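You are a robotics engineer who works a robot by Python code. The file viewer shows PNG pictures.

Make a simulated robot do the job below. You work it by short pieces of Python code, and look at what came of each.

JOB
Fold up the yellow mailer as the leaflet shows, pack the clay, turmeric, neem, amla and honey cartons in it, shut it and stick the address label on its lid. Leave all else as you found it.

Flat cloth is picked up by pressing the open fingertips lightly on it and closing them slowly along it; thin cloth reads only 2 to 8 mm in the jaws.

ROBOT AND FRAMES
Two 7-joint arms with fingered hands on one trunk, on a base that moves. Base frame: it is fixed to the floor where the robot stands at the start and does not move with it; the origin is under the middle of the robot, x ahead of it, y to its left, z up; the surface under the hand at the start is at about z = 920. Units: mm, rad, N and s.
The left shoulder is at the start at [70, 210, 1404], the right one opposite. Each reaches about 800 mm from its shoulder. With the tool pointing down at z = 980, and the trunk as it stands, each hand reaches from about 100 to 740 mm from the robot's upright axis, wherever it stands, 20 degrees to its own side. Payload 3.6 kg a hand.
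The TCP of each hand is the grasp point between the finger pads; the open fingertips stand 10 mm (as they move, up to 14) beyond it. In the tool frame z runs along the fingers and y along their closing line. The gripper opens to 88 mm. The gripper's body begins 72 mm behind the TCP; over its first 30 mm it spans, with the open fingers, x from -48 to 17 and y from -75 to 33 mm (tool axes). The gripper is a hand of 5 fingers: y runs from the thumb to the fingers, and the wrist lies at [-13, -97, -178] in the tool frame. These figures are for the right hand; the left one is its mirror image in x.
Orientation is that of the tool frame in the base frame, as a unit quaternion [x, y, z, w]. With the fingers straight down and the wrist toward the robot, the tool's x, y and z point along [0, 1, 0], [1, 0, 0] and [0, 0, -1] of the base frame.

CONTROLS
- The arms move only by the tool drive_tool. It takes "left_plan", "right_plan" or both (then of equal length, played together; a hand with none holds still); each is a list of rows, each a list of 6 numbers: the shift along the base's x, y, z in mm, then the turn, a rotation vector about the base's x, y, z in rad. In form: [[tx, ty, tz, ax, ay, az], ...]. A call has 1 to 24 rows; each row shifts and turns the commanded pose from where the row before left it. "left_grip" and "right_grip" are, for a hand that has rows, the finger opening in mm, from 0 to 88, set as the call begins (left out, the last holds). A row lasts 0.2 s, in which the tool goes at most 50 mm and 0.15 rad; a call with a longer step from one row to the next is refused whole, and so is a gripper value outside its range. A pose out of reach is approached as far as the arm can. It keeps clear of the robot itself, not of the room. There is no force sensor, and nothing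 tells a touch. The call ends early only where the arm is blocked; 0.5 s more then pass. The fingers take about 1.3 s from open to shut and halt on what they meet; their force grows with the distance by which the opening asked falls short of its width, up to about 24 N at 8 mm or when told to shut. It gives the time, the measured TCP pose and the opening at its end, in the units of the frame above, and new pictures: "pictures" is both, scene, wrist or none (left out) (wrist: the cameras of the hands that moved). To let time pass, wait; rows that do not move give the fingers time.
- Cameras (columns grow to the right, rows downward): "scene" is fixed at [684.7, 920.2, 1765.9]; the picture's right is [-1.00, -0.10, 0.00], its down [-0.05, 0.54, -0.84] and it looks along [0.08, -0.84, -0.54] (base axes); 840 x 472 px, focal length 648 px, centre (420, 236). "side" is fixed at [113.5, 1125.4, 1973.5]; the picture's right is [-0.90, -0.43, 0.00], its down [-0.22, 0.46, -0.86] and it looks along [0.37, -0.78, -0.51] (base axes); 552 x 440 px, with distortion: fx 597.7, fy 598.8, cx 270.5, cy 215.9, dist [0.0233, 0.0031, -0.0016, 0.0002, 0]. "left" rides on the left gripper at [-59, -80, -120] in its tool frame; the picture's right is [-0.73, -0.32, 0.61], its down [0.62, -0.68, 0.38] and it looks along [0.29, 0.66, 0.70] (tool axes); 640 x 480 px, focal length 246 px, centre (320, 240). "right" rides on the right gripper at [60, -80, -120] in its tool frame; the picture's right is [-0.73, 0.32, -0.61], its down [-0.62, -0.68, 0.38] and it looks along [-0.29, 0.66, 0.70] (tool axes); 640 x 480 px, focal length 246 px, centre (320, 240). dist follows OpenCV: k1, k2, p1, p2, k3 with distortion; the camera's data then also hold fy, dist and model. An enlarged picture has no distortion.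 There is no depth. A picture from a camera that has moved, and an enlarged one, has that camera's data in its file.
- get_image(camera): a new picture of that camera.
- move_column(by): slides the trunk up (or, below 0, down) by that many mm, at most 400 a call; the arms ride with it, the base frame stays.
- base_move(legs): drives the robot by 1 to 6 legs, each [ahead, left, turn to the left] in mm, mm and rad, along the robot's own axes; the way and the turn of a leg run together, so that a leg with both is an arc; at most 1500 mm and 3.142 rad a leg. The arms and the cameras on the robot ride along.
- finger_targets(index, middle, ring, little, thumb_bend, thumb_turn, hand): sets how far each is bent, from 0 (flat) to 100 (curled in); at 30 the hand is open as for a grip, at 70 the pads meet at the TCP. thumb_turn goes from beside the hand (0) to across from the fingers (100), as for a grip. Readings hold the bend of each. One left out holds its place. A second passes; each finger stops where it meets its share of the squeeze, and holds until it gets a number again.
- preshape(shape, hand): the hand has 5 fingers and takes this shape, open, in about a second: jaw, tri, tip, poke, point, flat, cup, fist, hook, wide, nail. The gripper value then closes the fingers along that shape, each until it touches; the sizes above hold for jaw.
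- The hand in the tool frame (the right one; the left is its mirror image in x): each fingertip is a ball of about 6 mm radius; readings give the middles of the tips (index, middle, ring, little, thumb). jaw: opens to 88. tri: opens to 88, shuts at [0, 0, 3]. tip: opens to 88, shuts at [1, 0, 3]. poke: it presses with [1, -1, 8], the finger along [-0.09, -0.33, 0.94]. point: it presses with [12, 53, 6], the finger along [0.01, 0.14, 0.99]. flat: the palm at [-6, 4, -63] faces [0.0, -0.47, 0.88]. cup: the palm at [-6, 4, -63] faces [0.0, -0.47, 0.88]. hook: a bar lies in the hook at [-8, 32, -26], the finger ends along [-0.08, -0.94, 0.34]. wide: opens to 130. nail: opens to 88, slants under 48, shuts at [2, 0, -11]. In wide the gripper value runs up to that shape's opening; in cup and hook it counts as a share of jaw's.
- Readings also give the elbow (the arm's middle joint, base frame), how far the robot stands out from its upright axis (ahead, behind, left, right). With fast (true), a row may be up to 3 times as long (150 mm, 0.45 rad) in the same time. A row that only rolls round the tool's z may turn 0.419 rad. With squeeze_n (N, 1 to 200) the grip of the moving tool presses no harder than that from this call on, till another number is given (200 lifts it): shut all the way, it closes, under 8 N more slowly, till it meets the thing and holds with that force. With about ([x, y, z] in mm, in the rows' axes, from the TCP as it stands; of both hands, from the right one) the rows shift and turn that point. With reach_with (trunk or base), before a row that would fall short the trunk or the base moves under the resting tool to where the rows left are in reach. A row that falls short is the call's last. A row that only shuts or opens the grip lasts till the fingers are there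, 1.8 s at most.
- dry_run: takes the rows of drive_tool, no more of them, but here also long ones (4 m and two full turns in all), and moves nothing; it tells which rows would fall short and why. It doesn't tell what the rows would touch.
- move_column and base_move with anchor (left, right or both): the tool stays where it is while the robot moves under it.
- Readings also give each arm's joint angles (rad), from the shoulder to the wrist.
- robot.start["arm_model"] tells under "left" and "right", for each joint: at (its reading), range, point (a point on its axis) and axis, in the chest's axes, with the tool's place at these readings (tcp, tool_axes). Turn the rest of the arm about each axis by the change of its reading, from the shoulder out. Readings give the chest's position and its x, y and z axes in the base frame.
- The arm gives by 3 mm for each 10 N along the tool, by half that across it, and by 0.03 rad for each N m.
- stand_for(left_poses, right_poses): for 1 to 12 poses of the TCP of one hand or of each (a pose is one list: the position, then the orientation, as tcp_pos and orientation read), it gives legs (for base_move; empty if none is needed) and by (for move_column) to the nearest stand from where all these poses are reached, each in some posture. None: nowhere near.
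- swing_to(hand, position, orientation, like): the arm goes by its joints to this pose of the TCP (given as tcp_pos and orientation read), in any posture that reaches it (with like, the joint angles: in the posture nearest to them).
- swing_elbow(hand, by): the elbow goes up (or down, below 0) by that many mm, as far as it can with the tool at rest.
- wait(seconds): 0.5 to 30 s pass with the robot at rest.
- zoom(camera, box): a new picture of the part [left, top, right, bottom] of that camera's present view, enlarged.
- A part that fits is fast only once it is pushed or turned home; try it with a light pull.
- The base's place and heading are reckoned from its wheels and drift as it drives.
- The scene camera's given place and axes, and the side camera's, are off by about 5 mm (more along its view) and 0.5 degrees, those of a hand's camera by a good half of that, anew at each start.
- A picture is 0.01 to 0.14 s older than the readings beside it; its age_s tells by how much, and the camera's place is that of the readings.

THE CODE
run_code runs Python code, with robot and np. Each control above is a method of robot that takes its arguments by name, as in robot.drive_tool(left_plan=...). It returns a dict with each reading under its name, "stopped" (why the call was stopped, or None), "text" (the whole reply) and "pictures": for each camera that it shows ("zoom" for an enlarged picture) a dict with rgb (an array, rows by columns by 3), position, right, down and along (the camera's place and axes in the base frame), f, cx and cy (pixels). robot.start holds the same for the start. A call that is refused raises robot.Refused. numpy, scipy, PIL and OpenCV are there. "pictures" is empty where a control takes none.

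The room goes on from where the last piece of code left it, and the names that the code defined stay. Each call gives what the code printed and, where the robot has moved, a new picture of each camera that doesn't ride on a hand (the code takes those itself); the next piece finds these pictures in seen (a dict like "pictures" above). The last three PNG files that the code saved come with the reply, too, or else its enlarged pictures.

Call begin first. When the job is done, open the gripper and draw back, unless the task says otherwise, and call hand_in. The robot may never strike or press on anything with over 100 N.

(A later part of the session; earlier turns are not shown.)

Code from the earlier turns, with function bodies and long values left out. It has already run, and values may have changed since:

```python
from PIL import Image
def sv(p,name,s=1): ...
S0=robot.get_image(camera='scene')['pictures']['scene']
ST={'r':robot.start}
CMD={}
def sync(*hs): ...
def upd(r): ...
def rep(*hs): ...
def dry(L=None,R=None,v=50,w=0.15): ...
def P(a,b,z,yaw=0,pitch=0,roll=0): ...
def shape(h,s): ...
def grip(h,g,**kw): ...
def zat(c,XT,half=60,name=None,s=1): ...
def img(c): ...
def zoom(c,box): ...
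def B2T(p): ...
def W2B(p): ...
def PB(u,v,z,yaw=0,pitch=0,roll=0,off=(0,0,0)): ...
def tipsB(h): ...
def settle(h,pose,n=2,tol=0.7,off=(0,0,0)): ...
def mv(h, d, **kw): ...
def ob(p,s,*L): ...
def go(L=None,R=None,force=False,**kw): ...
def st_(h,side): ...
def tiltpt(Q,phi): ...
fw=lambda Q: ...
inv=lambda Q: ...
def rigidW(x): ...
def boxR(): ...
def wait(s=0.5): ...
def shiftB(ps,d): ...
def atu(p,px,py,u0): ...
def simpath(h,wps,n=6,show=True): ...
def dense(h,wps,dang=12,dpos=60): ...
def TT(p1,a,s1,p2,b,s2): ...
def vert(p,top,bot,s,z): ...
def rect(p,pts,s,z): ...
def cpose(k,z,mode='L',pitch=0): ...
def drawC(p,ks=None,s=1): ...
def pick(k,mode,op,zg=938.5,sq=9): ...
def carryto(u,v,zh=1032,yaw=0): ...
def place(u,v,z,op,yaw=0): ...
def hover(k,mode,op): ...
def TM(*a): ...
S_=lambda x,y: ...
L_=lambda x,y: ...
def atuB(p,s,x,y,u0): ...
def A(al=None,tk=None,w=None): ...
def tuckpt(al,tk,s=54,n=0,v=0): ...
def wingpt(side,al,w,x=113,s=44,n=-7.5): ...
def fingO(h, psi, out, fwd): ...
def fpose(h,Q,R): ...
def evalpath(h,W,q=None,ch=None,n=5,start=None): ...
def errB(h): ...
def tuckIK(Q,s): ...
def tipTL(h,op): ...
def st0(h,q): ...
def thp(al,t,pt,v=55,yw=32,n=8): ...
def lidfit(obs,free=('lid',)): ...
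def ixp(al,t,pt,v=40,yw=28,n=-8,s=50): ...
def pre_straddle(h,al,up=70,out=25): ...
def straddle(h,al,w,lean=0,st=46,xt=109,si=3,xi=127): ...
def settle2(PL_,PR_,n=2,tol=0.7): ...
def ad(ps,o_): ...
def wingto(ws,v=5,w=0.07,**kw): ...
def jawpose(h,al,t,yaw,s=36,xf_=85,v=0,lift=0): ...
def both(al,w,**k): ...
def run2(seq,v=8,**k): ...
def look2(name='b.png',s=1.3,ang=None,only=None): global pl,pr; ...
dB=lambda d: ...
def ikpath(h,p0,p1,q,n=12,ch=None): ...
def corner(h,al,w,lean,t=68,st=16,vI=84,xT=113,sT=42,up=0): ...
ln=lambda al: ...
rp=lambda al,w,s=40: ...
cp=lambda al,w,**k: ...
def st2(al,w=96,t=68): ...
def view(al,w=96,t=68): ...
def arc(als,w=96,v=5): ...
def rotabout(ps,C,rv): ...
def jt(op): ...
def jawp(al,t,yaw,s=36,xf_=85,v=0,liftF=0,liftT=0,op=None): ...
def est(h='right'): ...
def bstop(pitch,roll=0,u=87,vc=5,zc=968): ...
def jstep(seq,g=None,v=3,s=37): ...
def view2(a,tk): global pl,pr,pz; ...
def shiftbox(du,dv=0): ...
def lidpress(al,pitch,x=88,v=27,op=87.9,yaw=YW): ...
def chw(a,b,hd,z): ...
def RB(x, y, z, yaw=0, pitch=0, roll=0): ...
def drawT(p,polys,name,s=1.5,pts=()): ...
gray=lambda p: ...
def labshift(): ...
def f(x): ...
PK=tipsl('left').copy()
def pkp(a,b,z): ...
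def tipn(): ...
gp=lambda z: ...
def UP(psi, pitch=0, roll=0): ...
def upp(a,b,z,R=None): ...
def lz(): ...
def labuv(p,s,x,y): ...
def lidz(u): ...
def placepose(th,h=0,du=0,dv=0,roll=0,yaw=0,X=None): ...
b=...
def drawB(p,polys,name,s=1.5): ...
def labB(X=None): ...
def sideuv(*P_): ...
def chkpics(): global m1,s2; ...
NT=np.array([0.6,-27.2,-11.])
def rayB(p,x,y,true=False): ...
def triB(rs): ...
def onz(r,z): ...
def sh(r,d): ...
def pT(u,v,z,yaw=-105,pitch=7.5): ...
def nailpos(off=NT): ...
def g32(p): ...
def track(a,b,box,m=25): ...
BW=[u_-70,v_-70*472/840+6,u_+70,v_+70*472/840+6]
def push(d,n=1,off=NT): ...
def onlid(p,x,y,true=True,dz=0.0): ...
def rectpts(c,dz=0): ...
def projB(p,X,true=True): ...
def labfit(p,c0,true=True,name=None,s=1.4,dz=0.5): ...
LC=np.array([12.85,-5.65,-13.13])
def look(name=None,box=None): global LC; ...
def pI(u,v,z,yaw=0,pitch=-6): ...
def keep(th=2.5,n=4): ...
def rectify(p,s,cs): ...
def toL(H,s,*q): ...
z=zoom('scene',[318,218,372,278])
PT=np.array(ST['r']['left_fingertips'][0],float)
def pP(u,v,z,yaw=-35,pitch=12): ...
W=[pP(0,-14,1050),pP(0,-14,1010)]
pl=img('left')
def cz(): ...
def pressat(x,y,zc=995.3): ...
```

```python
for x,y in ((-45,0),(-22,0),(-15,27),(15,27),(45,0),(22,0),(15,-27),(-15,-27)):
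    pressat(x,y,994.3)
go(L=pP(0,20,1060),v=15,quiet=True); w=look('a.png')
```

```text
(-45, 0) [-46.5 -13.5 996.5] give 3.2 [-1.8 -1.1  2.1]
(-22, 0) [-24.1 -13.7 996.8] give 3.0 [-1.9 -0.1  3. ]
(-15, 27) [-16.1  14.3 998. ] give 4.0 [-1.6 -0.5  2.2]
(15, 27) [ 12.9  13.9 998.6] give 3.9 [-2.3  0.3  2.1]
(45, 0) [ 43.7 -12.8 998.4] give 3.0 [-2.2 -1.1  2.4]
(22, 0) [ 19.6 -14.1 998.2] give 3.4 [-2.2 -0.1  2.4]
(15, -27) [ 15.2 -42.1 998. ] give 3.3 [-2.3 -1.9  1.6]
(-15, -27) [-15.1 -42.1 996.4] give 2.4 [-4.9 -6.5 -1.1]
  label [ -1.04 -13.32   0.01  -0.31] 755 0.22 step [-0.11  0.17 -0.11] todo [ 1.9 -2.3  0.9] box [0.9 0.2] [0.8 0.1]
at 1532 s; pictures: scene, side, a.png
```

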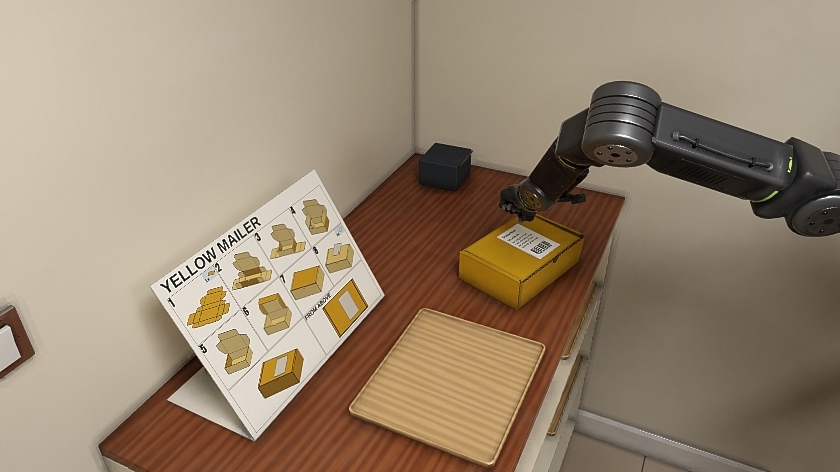

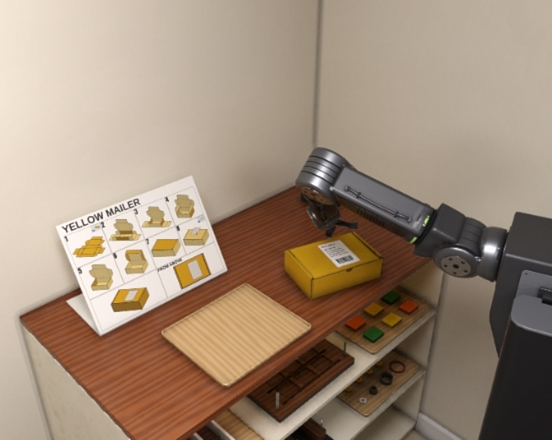

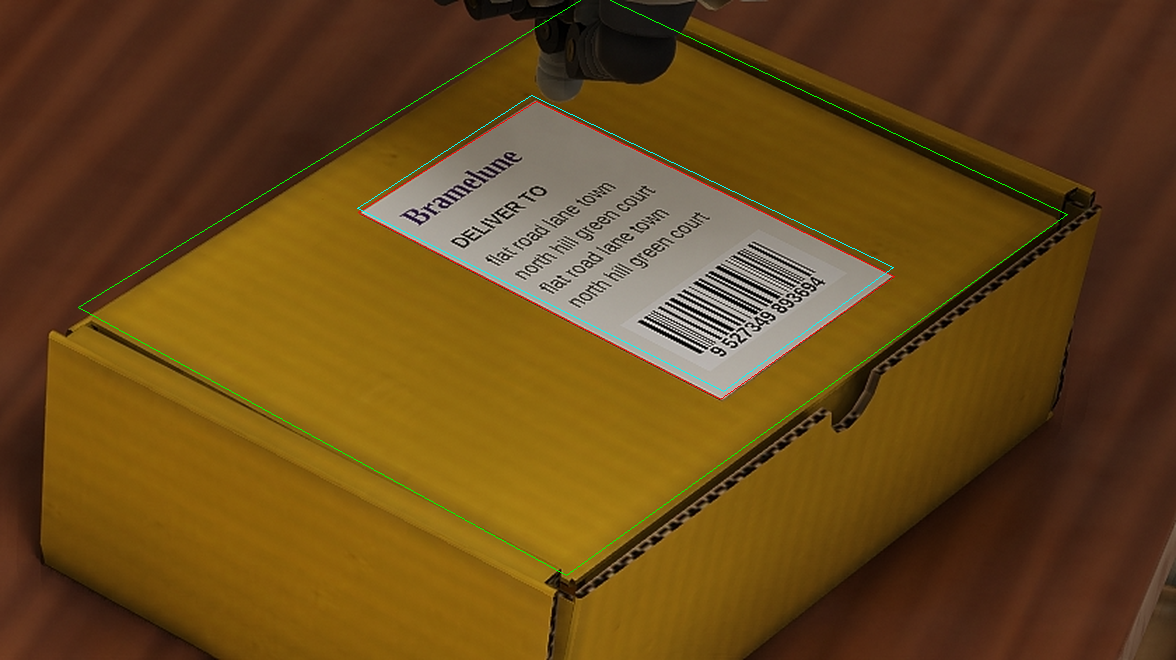

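```python
shape('left','nail'); grip('left',40,squeeze_n=5); wait(0.5); print(np.round(ST['r']['left_fingertips'],1))
W=[pT(-8,40,1050,-65),pT(-8,39,1030,-92),pT(-8,39,1005,-92)]
go(L=W,v=15,w=0.09); wait(0.5); settle('left',W[-1],off=NT); wait(0.5); print(nailpos().round(1))
TB=[290,275,390,370]; zt=zoom('left',TB); t0=g32(zt)
for i in range(12):
    go(L=(CMD['left'][0]+[0,0,-(2.0 if i<2 else 0.7)],CMD['left'][1]),v=2,quiet=True); wait(0.5)
    z=zoom('left',TB); t=track(t0,g32(z),[225,215,320,300],m=15)
    print(i,nailpos().round(1), W2B(CMD['left'][0]+CMD['left'][1].apply(NT)).round(1),np.round(ST['r']['left_fingertips'][4],1),t)
    if np.hypot(*t)>1.5 or W2B(CMD['left'][0]+CMD['left'][1].apply(NT))[2]<997.0: break
sv(z,'b.png',1.2); w=look('a.png'); wb=w
```

```text
[[ -0.9  25.9  -9.5]
 [  7.3  -2.5 -39.4]
 [ 20.6  -5.8 -46.7]
 [ 31.3  -7.1 -52.2]
 [  0.3 -27.6 -11.1]]
L t1539 T [617.3 -27.8 993.6] err [ 4.  -1.9 -4. ] rot [-0.   0.1  0.3] g 40.2 elbT [ 454.  223. 1303.] q [ 1.04  1.57 -1.65  1.13 -0.34  0.95  1.39]
[  -7.1   40.4 1002.7]
0 [  -8.1   39.4 1003. ] [ -11.6   42.  1005.5] [  0.3 -27.6 -11.1] [-0. -0.]
1 [  -6.6   38.9 1000. ] [ -11.6   42.  1003.5] [  0.3 -27.6 -11.1] [-0. -0.]
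2 [  -7.2   40.9 1000. ] [ -11.6   42.  1002.8] [  0.3 -27.6 -11.1] [-0. -0.]
3 [ -8.   40.1 999.1] [ -11.6   42.  1002.1] [  0.3 -27.6 -11.1] [-0. -0.]
4 [ -7.3  39.5 998.4] [ -11.6   42.  1001.4] [  0.3 -27.6 -11.1] [-0.  0.]
5 [ -8.   38.7 996.9] [ -11.6   42.  1000.7] [ -1.4 -27.5 -11.4] [ 0.8 -3.1]
  label [ -1.19 -13.41  -0.05  -0.36] 506 0.22 step [-0.15 -0.09 -0.06] todo [ 2.1 -2.2  1. ] box [0.9 0.2] [0.8 0.1]
at 1547 s; pictures: scene, side, b.png, a.png
```

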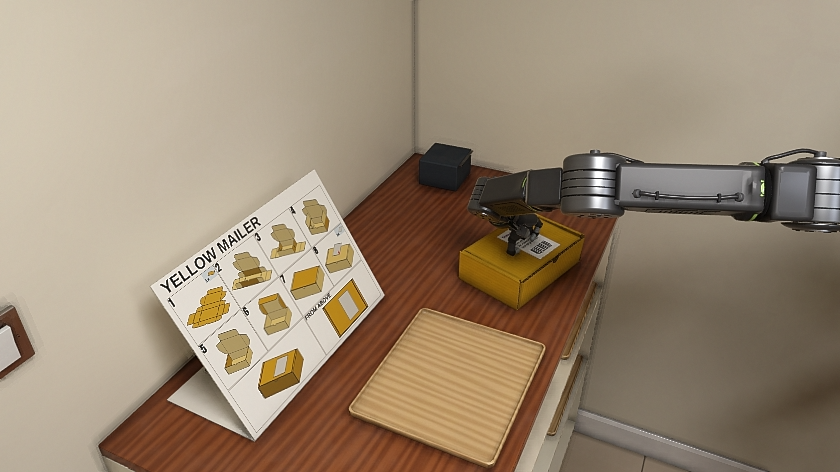

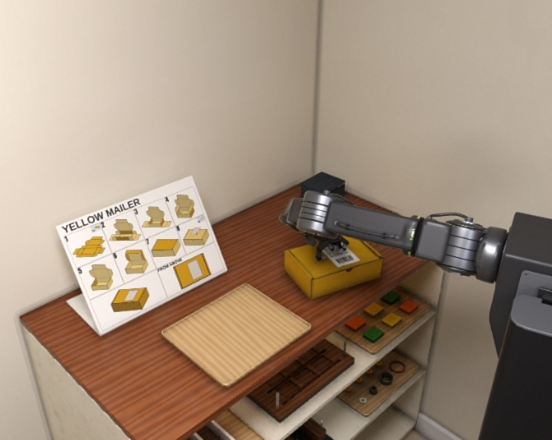

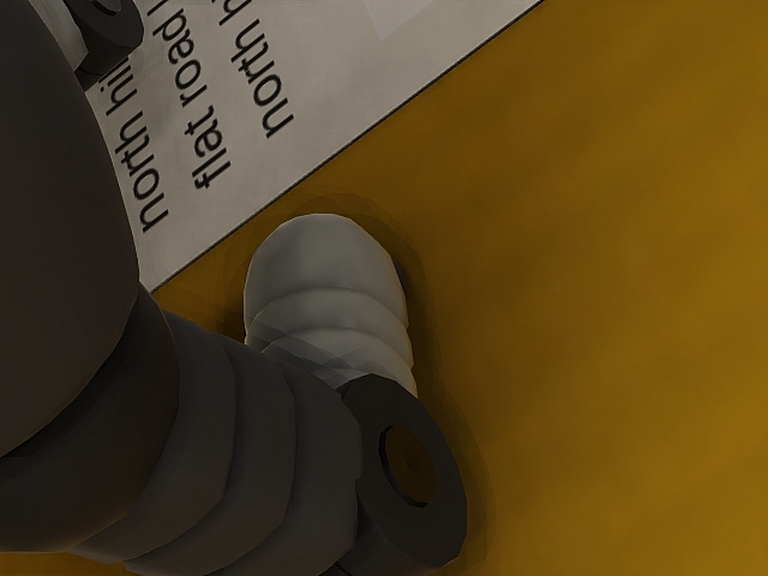

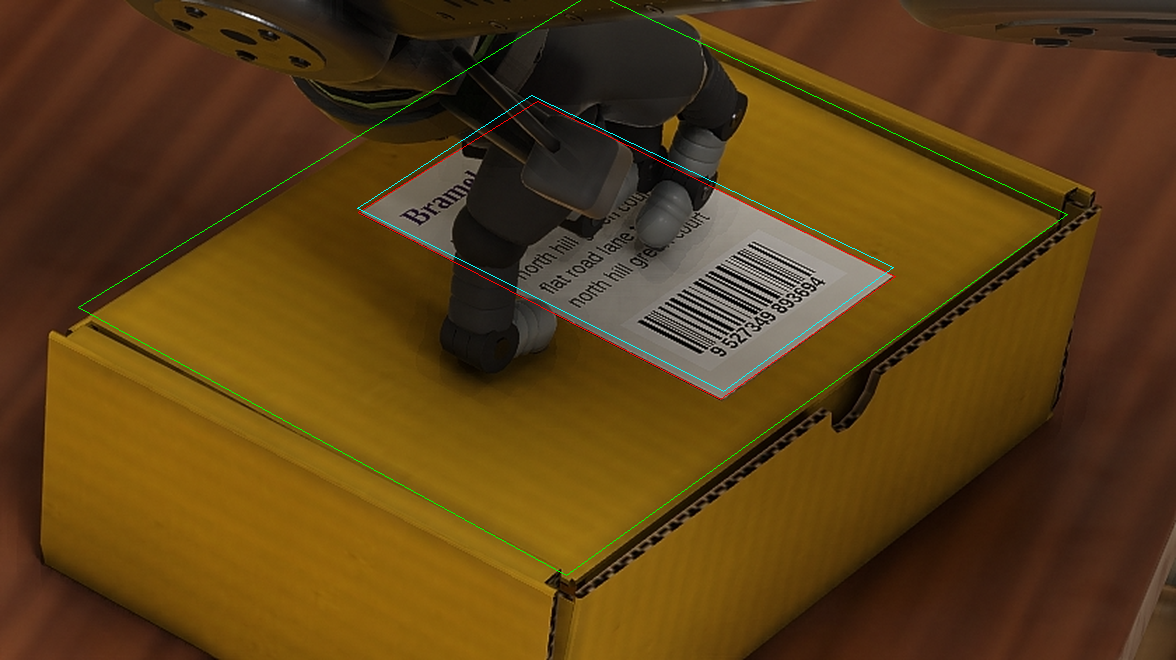

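```python
go(L=(CMD['left'][0]+[0,0,-0.8],CMD['left'][1]),v=2,quiet=True)
gb=g32(wb)
def st():
    w=zoom('scene',BW); g=g32(w); a=track(gb,g,[470,200,570,262]); b=track(gb,g,[370,385,440,450]); c=track(gb,g,[735,120,800,180]); n=track(gb,g,[580,250,650,320])
    z=zoom('left',TB); t=track(t0,g32(z),[225,215,320,300],m=20)
    print('   label',a,'notch',n,'boxFL',b,'boxFR',c,'thumb',t); return w,z,a
push([0,-6]); w,z,a=st()
for i in range(7):
    push([0,-1.5]); w,z,a=st()
    if np.hypot(*a)>2.5: break
sv(w,'a.png',1.4); sv(z,'b.png',1.2)
```

```text
[ -7.7  34.8 997.1] [-11.6  36.  999.9]
   label [0. 0.] notch [0. 0.] boxFL [0. 0.] boxFR [ 0. -0.] thumb [-0.9 -3.7]
[ -6.7  32.9 997.4] [-11.6  34.5 999.9]
   label [0. 0.] notch [0. 0.] boxFL [0. 0.] boxFR [ 0. -0.] thumb [ 10.8 -12.5]
[ -8.4  31.6 998.4] [-11.6  33.  999.9]
   label [ 0. -0.] notch [0. 0.] boxFL [0. 0.] boxFR [ 0. -0.] thumb [10.2 -6.8]
[ -7.4  30.7 996.8] [-11.6  31.5 999.9]
   label [ 0. -0.] notch [0. 0.] boxFL [0. 0.] boxFR [ 0. -0.] thumb [ 1.3 -8.8]
[ -7.7  28.4 997.1] [-11.6  30.  999.9]
   label [0.8 0. ] notch [0.2 0.1] boxFL [0.4 0.1] boxFR [ 0.2 -0. ] thumb [ 20.  -14.9]
[ -8.5  26.8 998.3] [-11.6  28.5 999.9]
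   label [ 2.3 -3.1] notch [ 2.  -3.1] boxFL [ 2.7 -3.5] boxFR [ 1.6 -3.1] thumb [ 5.8 -7.1]
at 1557 s; pictures: scene, side, a.png, b.png
```

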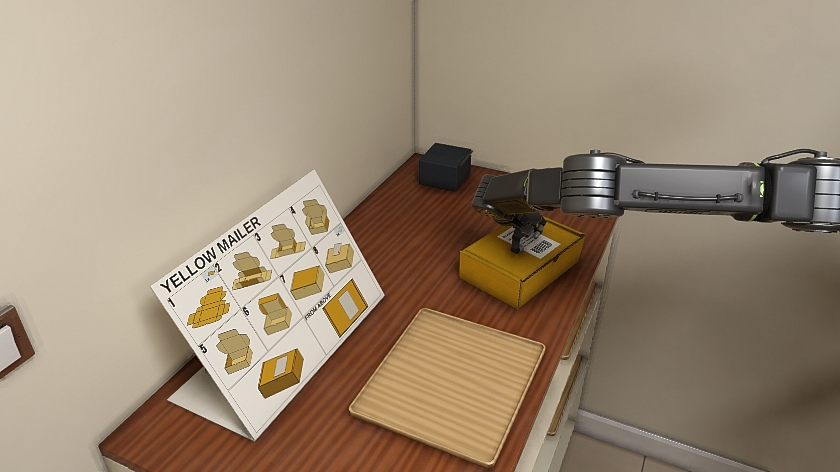

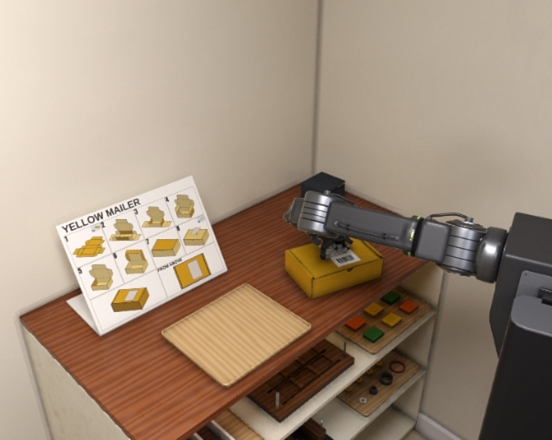

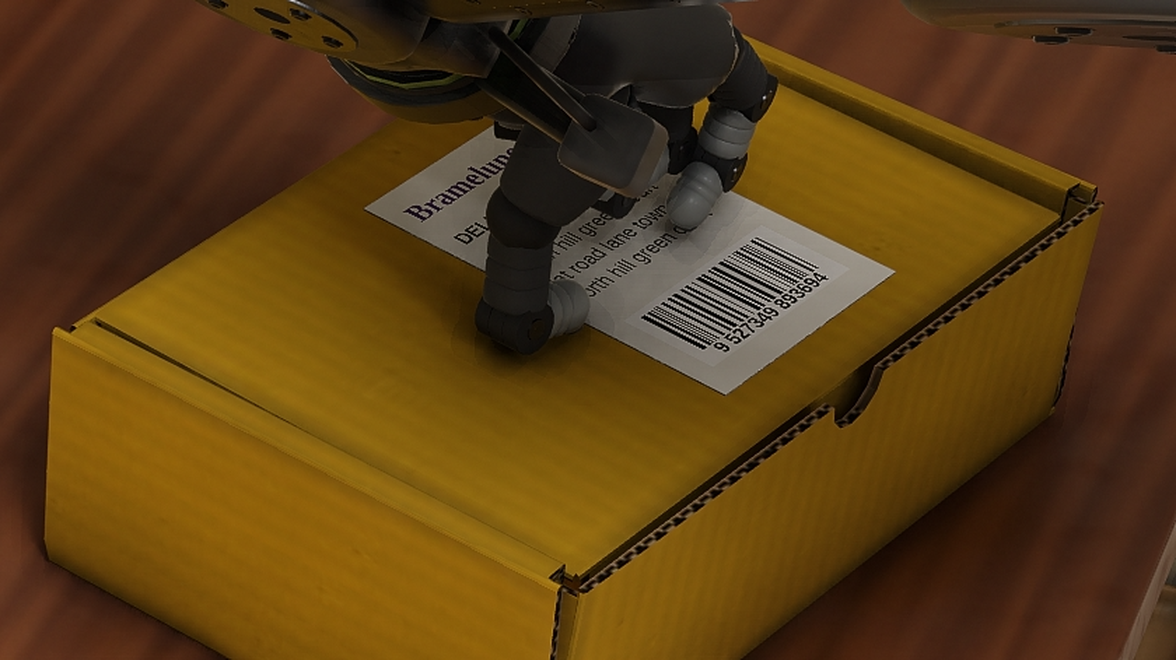

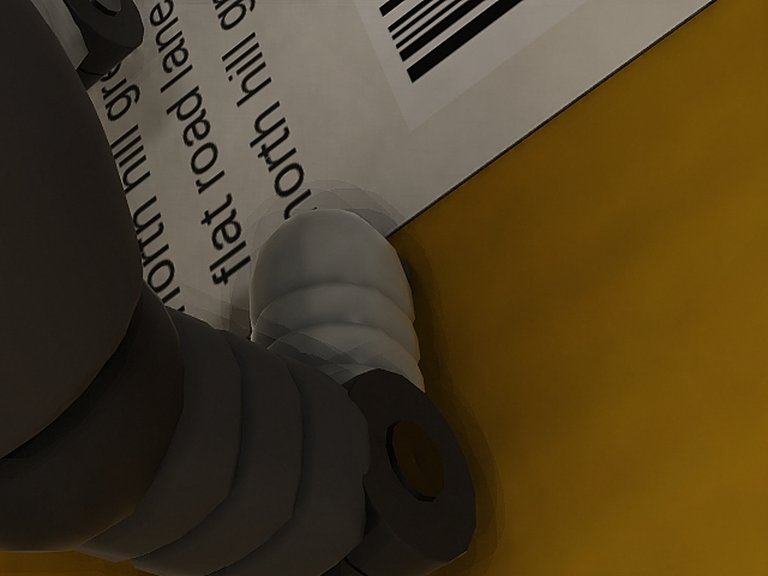

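```python
mv('left',[0,5,0.5],v=2,quiet=True); mv('left',[0,4,6],v=3,quiet=True); mv('left',[0,0,35],v=15,quiet=True)
w,z,a=st()
go(L=PB(0,10,1050,-60,12),v=15,w=0.09,quiet=True)
shape('left','poke'); wait(0.5)
go(L=pP(-8,10,1030),v=15,w=0.09,quiet=True)
for x,y in ((-5,25),(0,-2)):
    pressat(x,y,994.3)
go(L=[pP(0,-10,1060),pP(-10,60,1130,-30,12)],v=20); wait(1)
w=look('a.png'); g=g32(w)
print('label',track(gb,g,[470,200,570,262]),'notch',track(gb,g,[580,250,650,320]),'boxFL',track(gb,g,[370,385,440,450]))
z=zat('side',B2T([0,0,980]),60); sv(z,'b.png',2)
pl=img('left'); sv(pl,'c.png',2)
```

```text
label [ 2.1 -3.1] notch [ 2.  -3.1] boxFL [ 3.1 -3.5] boxFR [ 1.5 -3.1] thumb [-0.9 -7.6]
(-5, 25) [ -6.6  11.6 996.7] give 2.5 [-1.5 -0.4  2.1]
(0, -2) [ -2.  -15.9 998.7] give 4.4 [-2.4  1.4  2.7]
L t1581 T [ 630.8   21.  1127.7] err [ 2.8 -2.1 -4.3] rot [0.  0.3 0.1] g 0.1 elbT [ 388.  279. 1471.] q [ 0.42  2.2  -1.18  1.9  -0.18 -0.04  2.25]
  label [ -0.46 -15.41   0.09  -0.28] 757 0.22 step [ 0.73 -2.    0.14] todo [ 1.4 -0.2  0.8] box [ 3.6 -3.2] [ 2.3 -2.8]
label [ 2.2 -3.1] notch [ 2.  -3.1] boxFL [ 2.8 -3.4]
at 1582 s; pictures: scene, side, a.png, b.png, c.png
```

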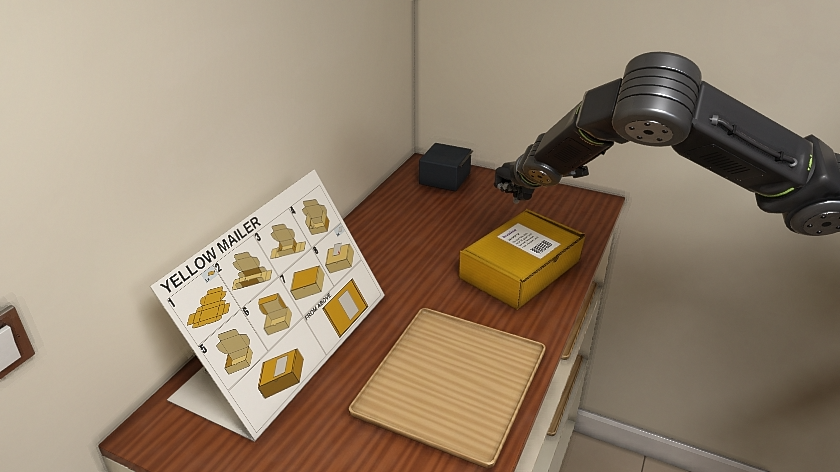

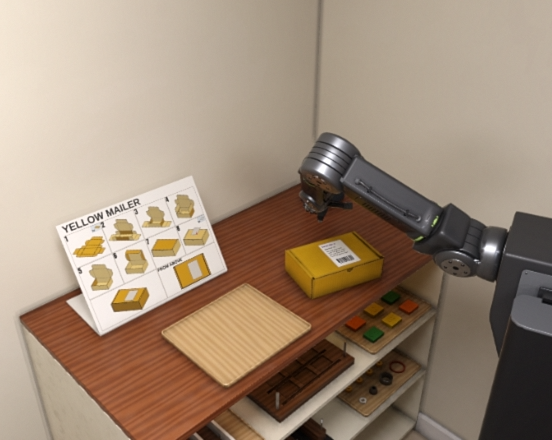

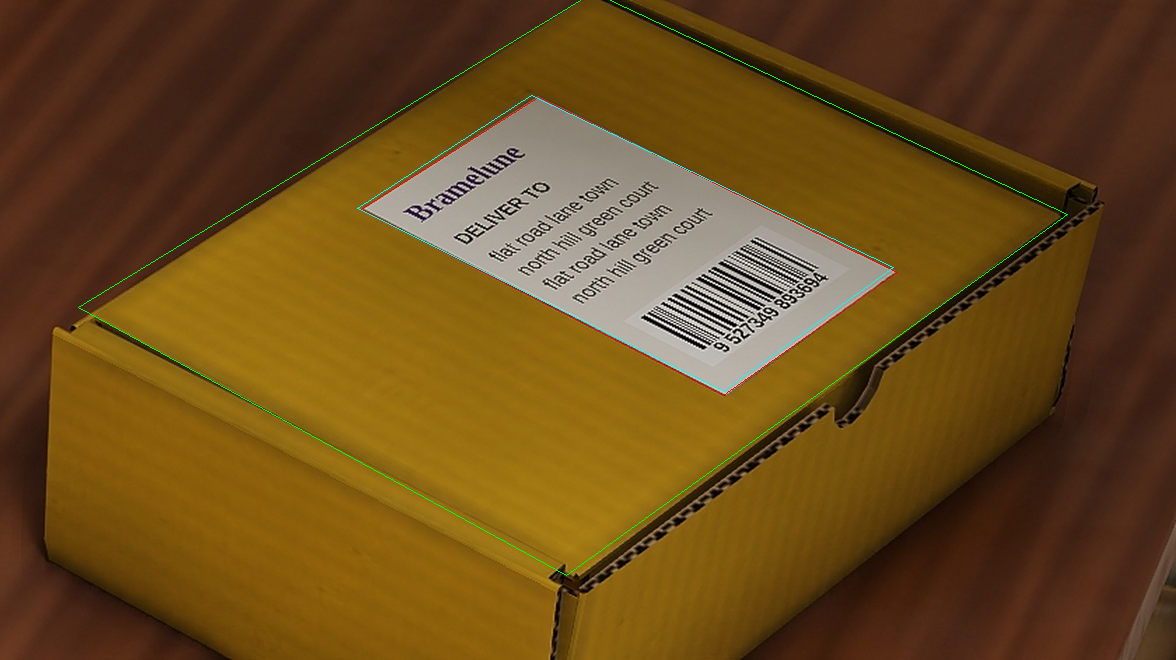

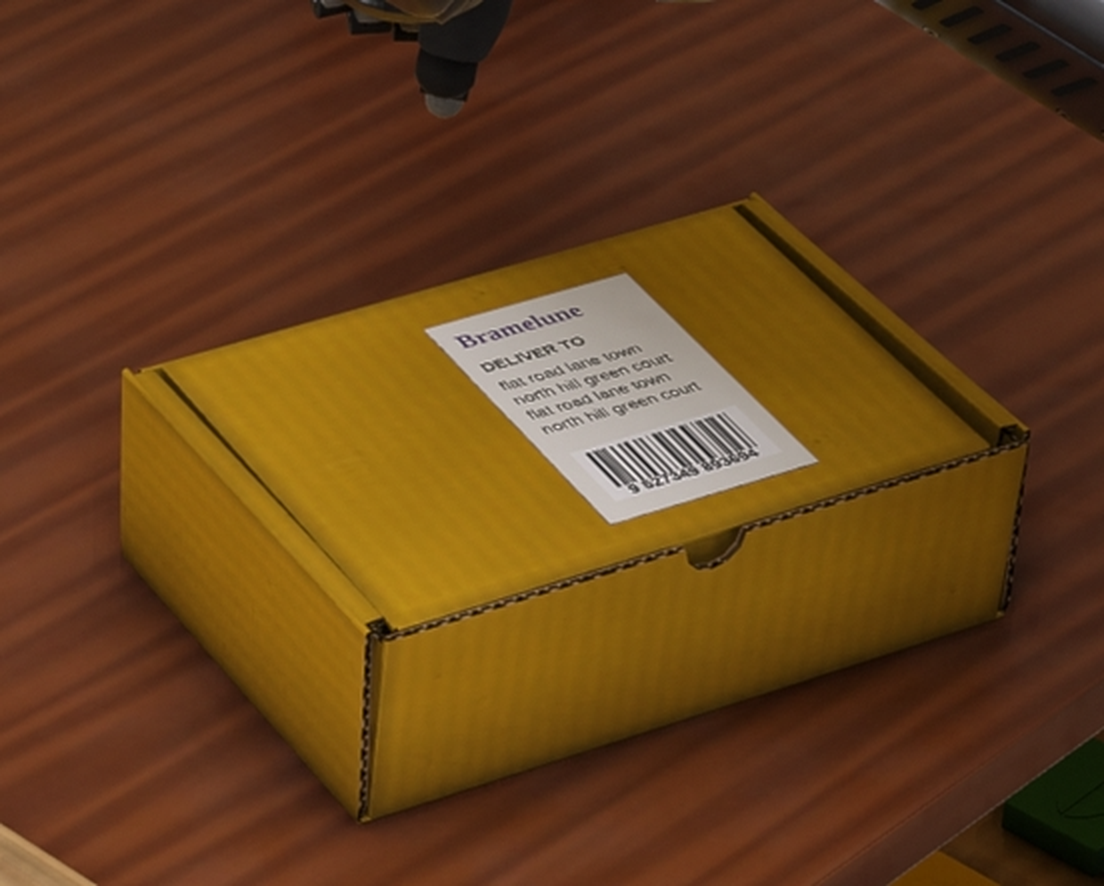

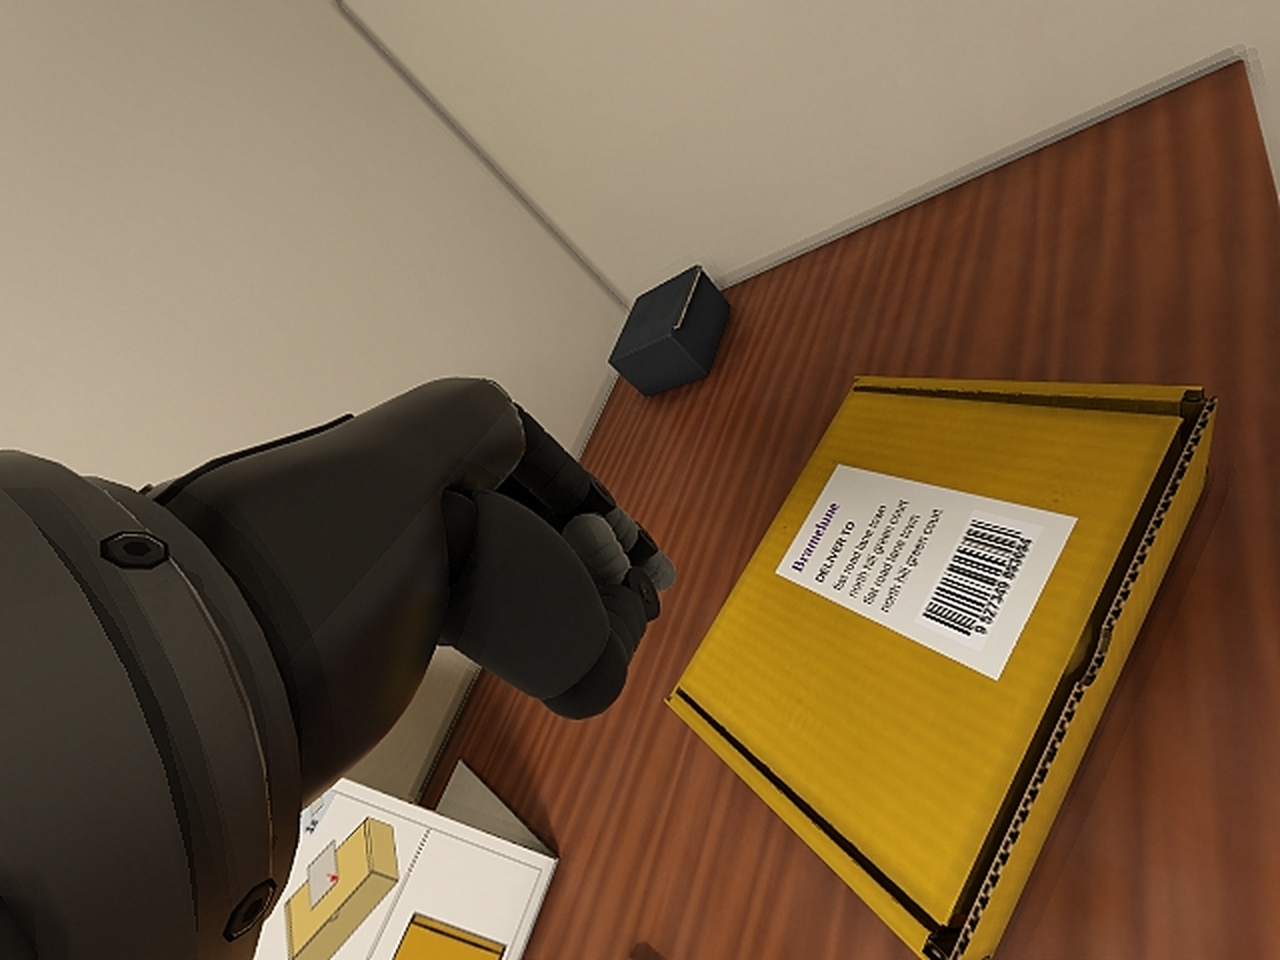

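```python
shape('left','jaw'); grip('left',88,squeeze_n=200)
W=[P(520,60,1150,-55,12),P(400,70,1160,-62,12)]
simpath('left',W); dry(L=W); go(L=W,v=25); wait(8)
print(ST['r']['left_grip_width'],ST['r']['right_grip_width'],ST['r']['right_shape'])
S0=robot.start['pictures']
for c,nm in (('scene','a.png'),('side','b.png')):
    A_=np.asarray(S0[c]['rgb']).astype(np.uint8); B_=np.asarray(img(c)['rgb']).astype(np.uint8)
    im=np.vstack([A_,B_]) if c=='scene' else np.hstack([A_,B_]); I=Image.fromarray(im); I.resize((int(I.width*1.4),int(I.height*1.4)),Image.LANCZOS).save(nm)
a=g32(S0['scene']); b=g32(img('scene'))
for nm,bx in (('leaflet',[180,215,330,330]),('tray',[345,385,400,430]),('printer',[412,160,450,195])): print(nm,track(a,b,bx,m=10))
w=zoom('scene',BW); g=g32(w); sv(w,'c.png',1.4)
print('label',track(gb,g,[470,200,570,262]),'notch',track(gb,g,[580,250,650,320]))
```

```text
e0.0 [ 0.7   2.47 -1.41  2.3  -0.29 -0.04  2.17] [ 312.  346. 1494.] [ 455.  175. 1304.]
e52.1 [ 1.39  2.54 -1.5   2.49  1.65 -0.62  0.05] [ 265.  428. 1364.] [ 405.  174. 1329.]
left hand would fall short: row 2 (row 2: joint 2, 4 at its end (1 is at the shoulder); short by 59.0 mm and 0.052 rad; the last pose is in reach with the trunk moved by -150.0 mm; with reach_with the robot looks for a place from which the rows are in reach)
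left fingertips at the last pose, as now bent (base frame): [[404.0, -123.0, 1165.0], [419.0, -122.0, 1164.0], [431.0, -120.0, 1166.0], [445.0, -112.0, 1182.0], [395.0, -26.0, 1145.0]]
Traceback (most recent call last):
  File "code302", line 3, in <module>
    simpath('left',W); dry(L=W); go(L=W,v=25); wait(8)
                                 ~~^^^^^^^^^^
  File "code62", line 11, in go
    raise RuntimeError('precheck %s e%.1f elb%s wr%s q%s at %s'%(h,e,eb.round(0),wr.round(0),q.round(2),W2T(p).round(0)))
RuntimeError: precheck left e70.0 elb[ 299.  383. 1452.] wr[ 422.  173. 1290.] q[ 0.94  2.47 -1.52  2.42 -1.2   0.16  2.9 ] at [ 400.   70. 1160.]
at 1584 s; pictures: scene, side
```

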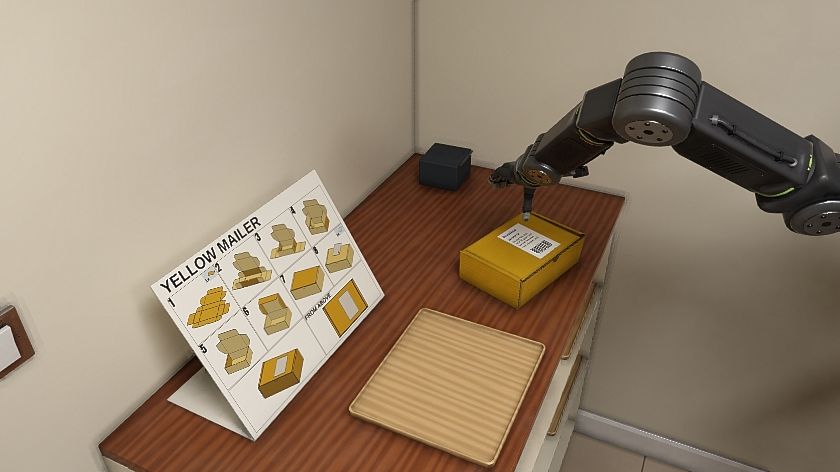

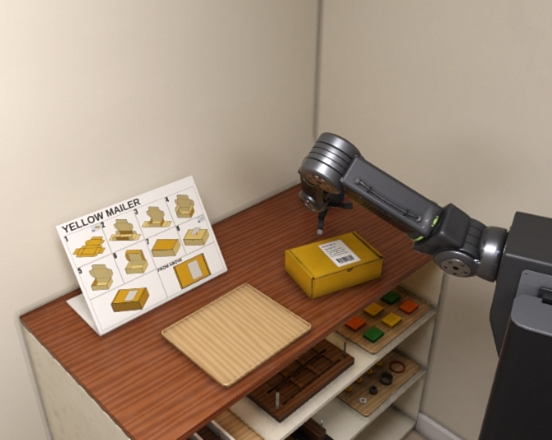

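```python
for W in ([P(560,0,1170,-50,30),P(430,-40,1200,-60,50)],[P(560,0,1170,-50,30),P(400,-80,1180,-65,45)]):
    e=simpath('left',W)
    if e<1: break
r=dry(L=W)
if e<1 and 'every row is in reach' in r['text']:
    go(L=W,v=25,w=0.09); wait(8)
print(ST['r']['left_grip_width'],ST['r']['right_grip_width'],ST['r']['right_shape'])
S0=robot.start['pictures']
for c,nm in (('scene','a.png'),('side','b.png')):
    A_=np.asarray(S0[c]['rgb']).astype(np.uint8); B_=np.asarray(img(c)['rgb']).astype(np.uint8)
    im=np.vstack([A_,B_]) if c=='scene' else np.hstack([A_,B_]); I=Image.fromarray(im); I.resize((int(I.width*1.4),int(I.height*1.4)),Image.LANCZOS).save(nm)
a=g32(S0['scene']); b=g32(img('scene'))
for nm,bx in (('leaflet',[180,215,330,330]),('tray',[345,385,400,430]),('printer',[412,160,450,195])): print(nm,track(a,b,bx,m=10))
w=zoom('scene',BW); g=g32(w); sv(w,'c.png',1.4)
print('label',track(gb,g,[470,200,570,262]),'notch',track(gb,g,[580,250,650,320]))
```

```text
e0.0 [ 0.9   2.29 -1.46  2.28 -0.4  -0.35  2.2 ] [ 346.  358. 1436.] [ 459.  140. 1276.]
e55.2 [ 1.91  2.51 -2.12  2.43 -0.25 -0.08  1.4 ] [ 275.  412. 1227.] [ 401.  148. 1214.]
e0.0 [ 0.9   2.29 -1.46  2.28 -0.4  -0.35  2.2 ] [ 346.  358. 1436.] [ 459.  140. 1276.]
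e58.5 [ 1.91  2.3  -2.22  2.44 -0.27 -0.22  1.44] [ 330.  386. 1241.] [ 391.  101. 1209.]
left hand would fall short: row 2 (row 2: joint 4 at its end (1 is at the shoulder); short by 79.0 mm and 0.157 rad; the last pose is in reach with the trunk moved by -250.0 mm; with reach_with the robot looks for a place from which the rows are in reach)
left fingertips at the last pose, as now bent (base frame): [[349.0, -252.0, 1210.0], [364.0, -252.0, 1210.0], [376.0, -249.0, 1211.0], [389.0, -235.0, 1222.0], [347.0, -181.0, 1140.0]]
80.2 87.7 jaw
leaflet [-0.  0.]
tray [ 0. -0.]
printer [3.  2.8]
label [ 2.2 -3.1] notch [ 2.  -3.1]
at 1588 s; pictures: scene, side, a.png, b.png, c.png
```

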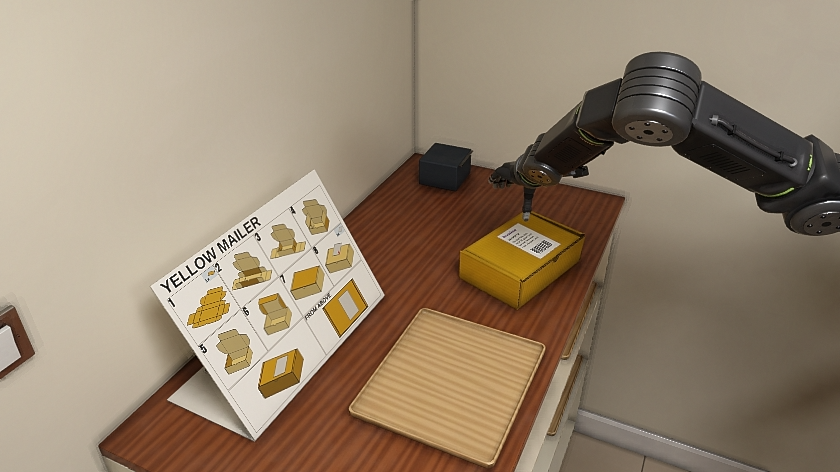

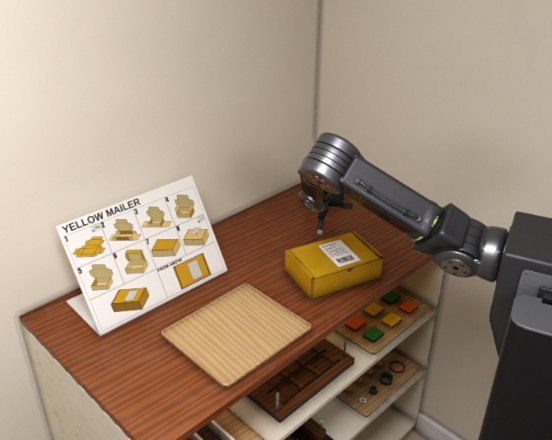

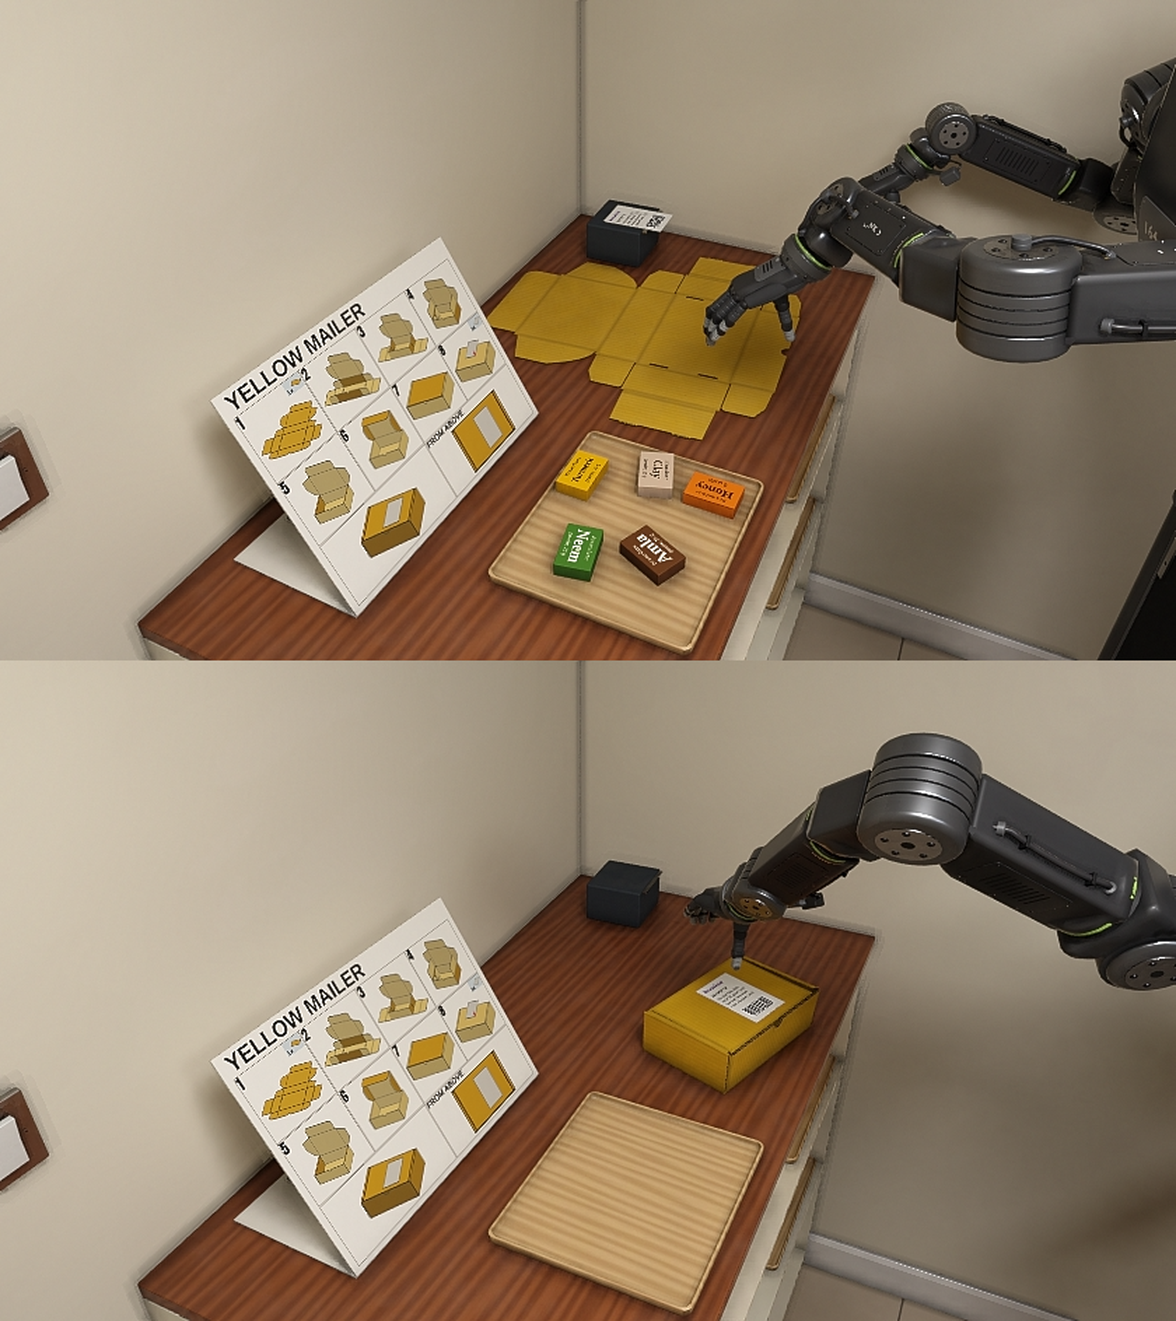

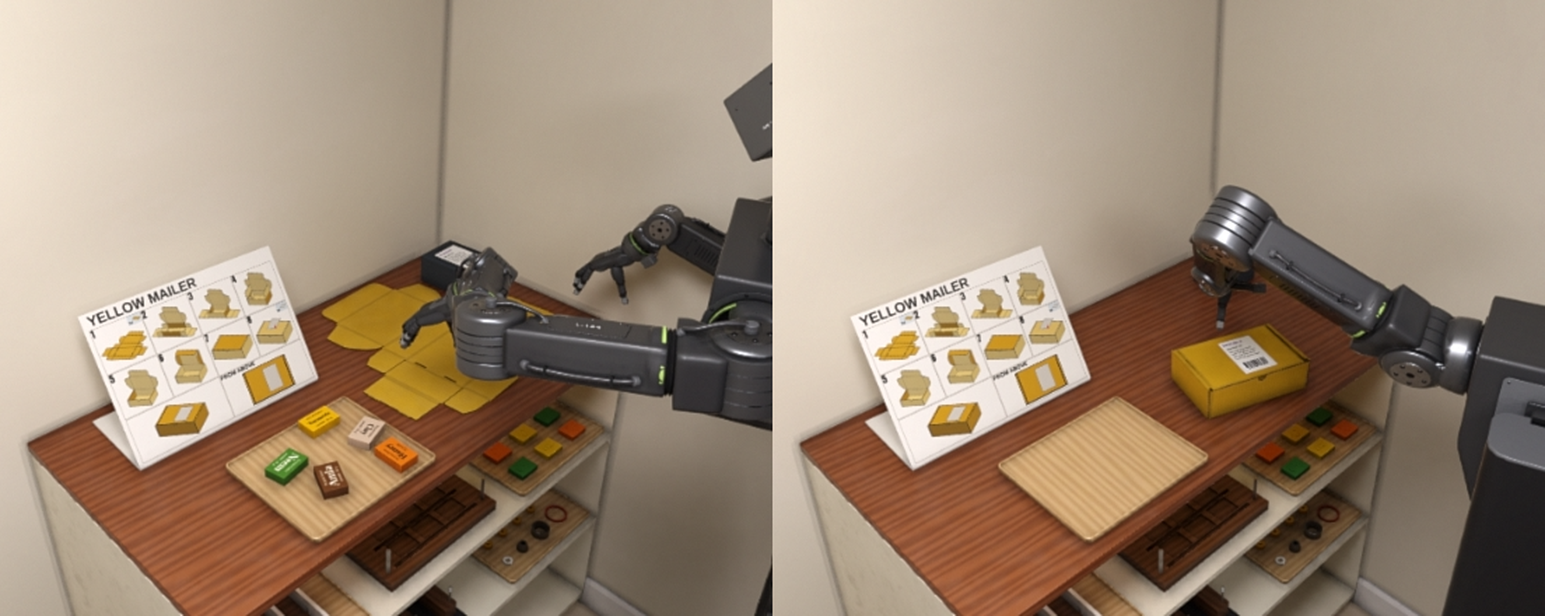

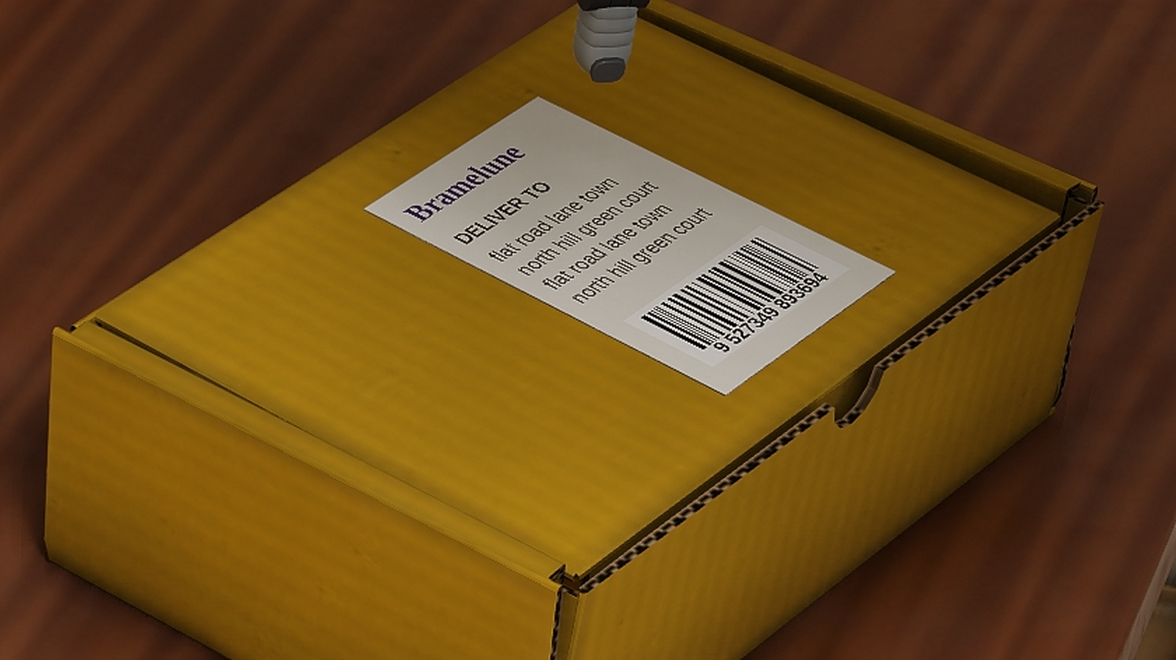

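```python
go(L=P(560,0,1170,-50,30),v=25,w=0.09,lg=88)
print(ST['r']['trunk travel left (down, up)'])
r=upd(robot.move_column(by=110)); print(r['stopped']); sync('left','right'); wait(10); rep()
b=g32(img('scene')); print('printer',track(a,b,[412,146,430,183],m=8))
box=(400,130,500,200)
A_=Image.fromarray(np.asarray(S0['scene']['rgb']).astype(np.uint8)).crop(box).resize((600,420),Image.LANCZOS); B_=Image.fromarray(np.asarray(img('scene')['rgb']).astype(np.uint8)).crop(box).resize((600,420),Image.LANCZOS)
Image.fromarray(np.vstack([np.asarray(A_),np.asarray(B_)])).save('a.png')
w=zat('scene',B2T([0,0,965]),85); sv(w,'c.png',1.4); g=g32(zoom('scene',BW))
print('label',track(gb,g,[470,200,570,262]),'notch',track(gb,g,[580,250,650,320]))
```

```text
L t1592 T [ 562.7   -1.4 1165.6] err [ 2.7 -1.4 -4.4] rot [-0.1  0.1  0.1] g 80.1 elbT [ 346.  347. 1438.] q [ 0.86  2.28 -1.45  2.26 -0.48 -0.35  2.31]
[-854.0, 86.0]
None
L t1604 T [ 563.6   -1.5 1251.4] err [-0.3  0.1  0.5] rot [0. 0. 0.] g 80.1 elbT [ 346.  350. 1522.] q [ 0.87  2.29 -1.45  2.26 -0.47 -0.35  2.29]
R t1604 T [-327.    -4.5  805.2] err [-0.3 -0.   0.4] rot [0. 0. 0.] g 87.7 elbT [-482.  -71. 1228.] q [-0.11  1.06 -1.69  1.8  -0.66 -1.04  2.42]
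printer [ 0. -0.]
label [ 2.2 -3.1] notch [ 2.  -3.1]
at 1606 s; pictures: scene, side, a.png, c.png
```

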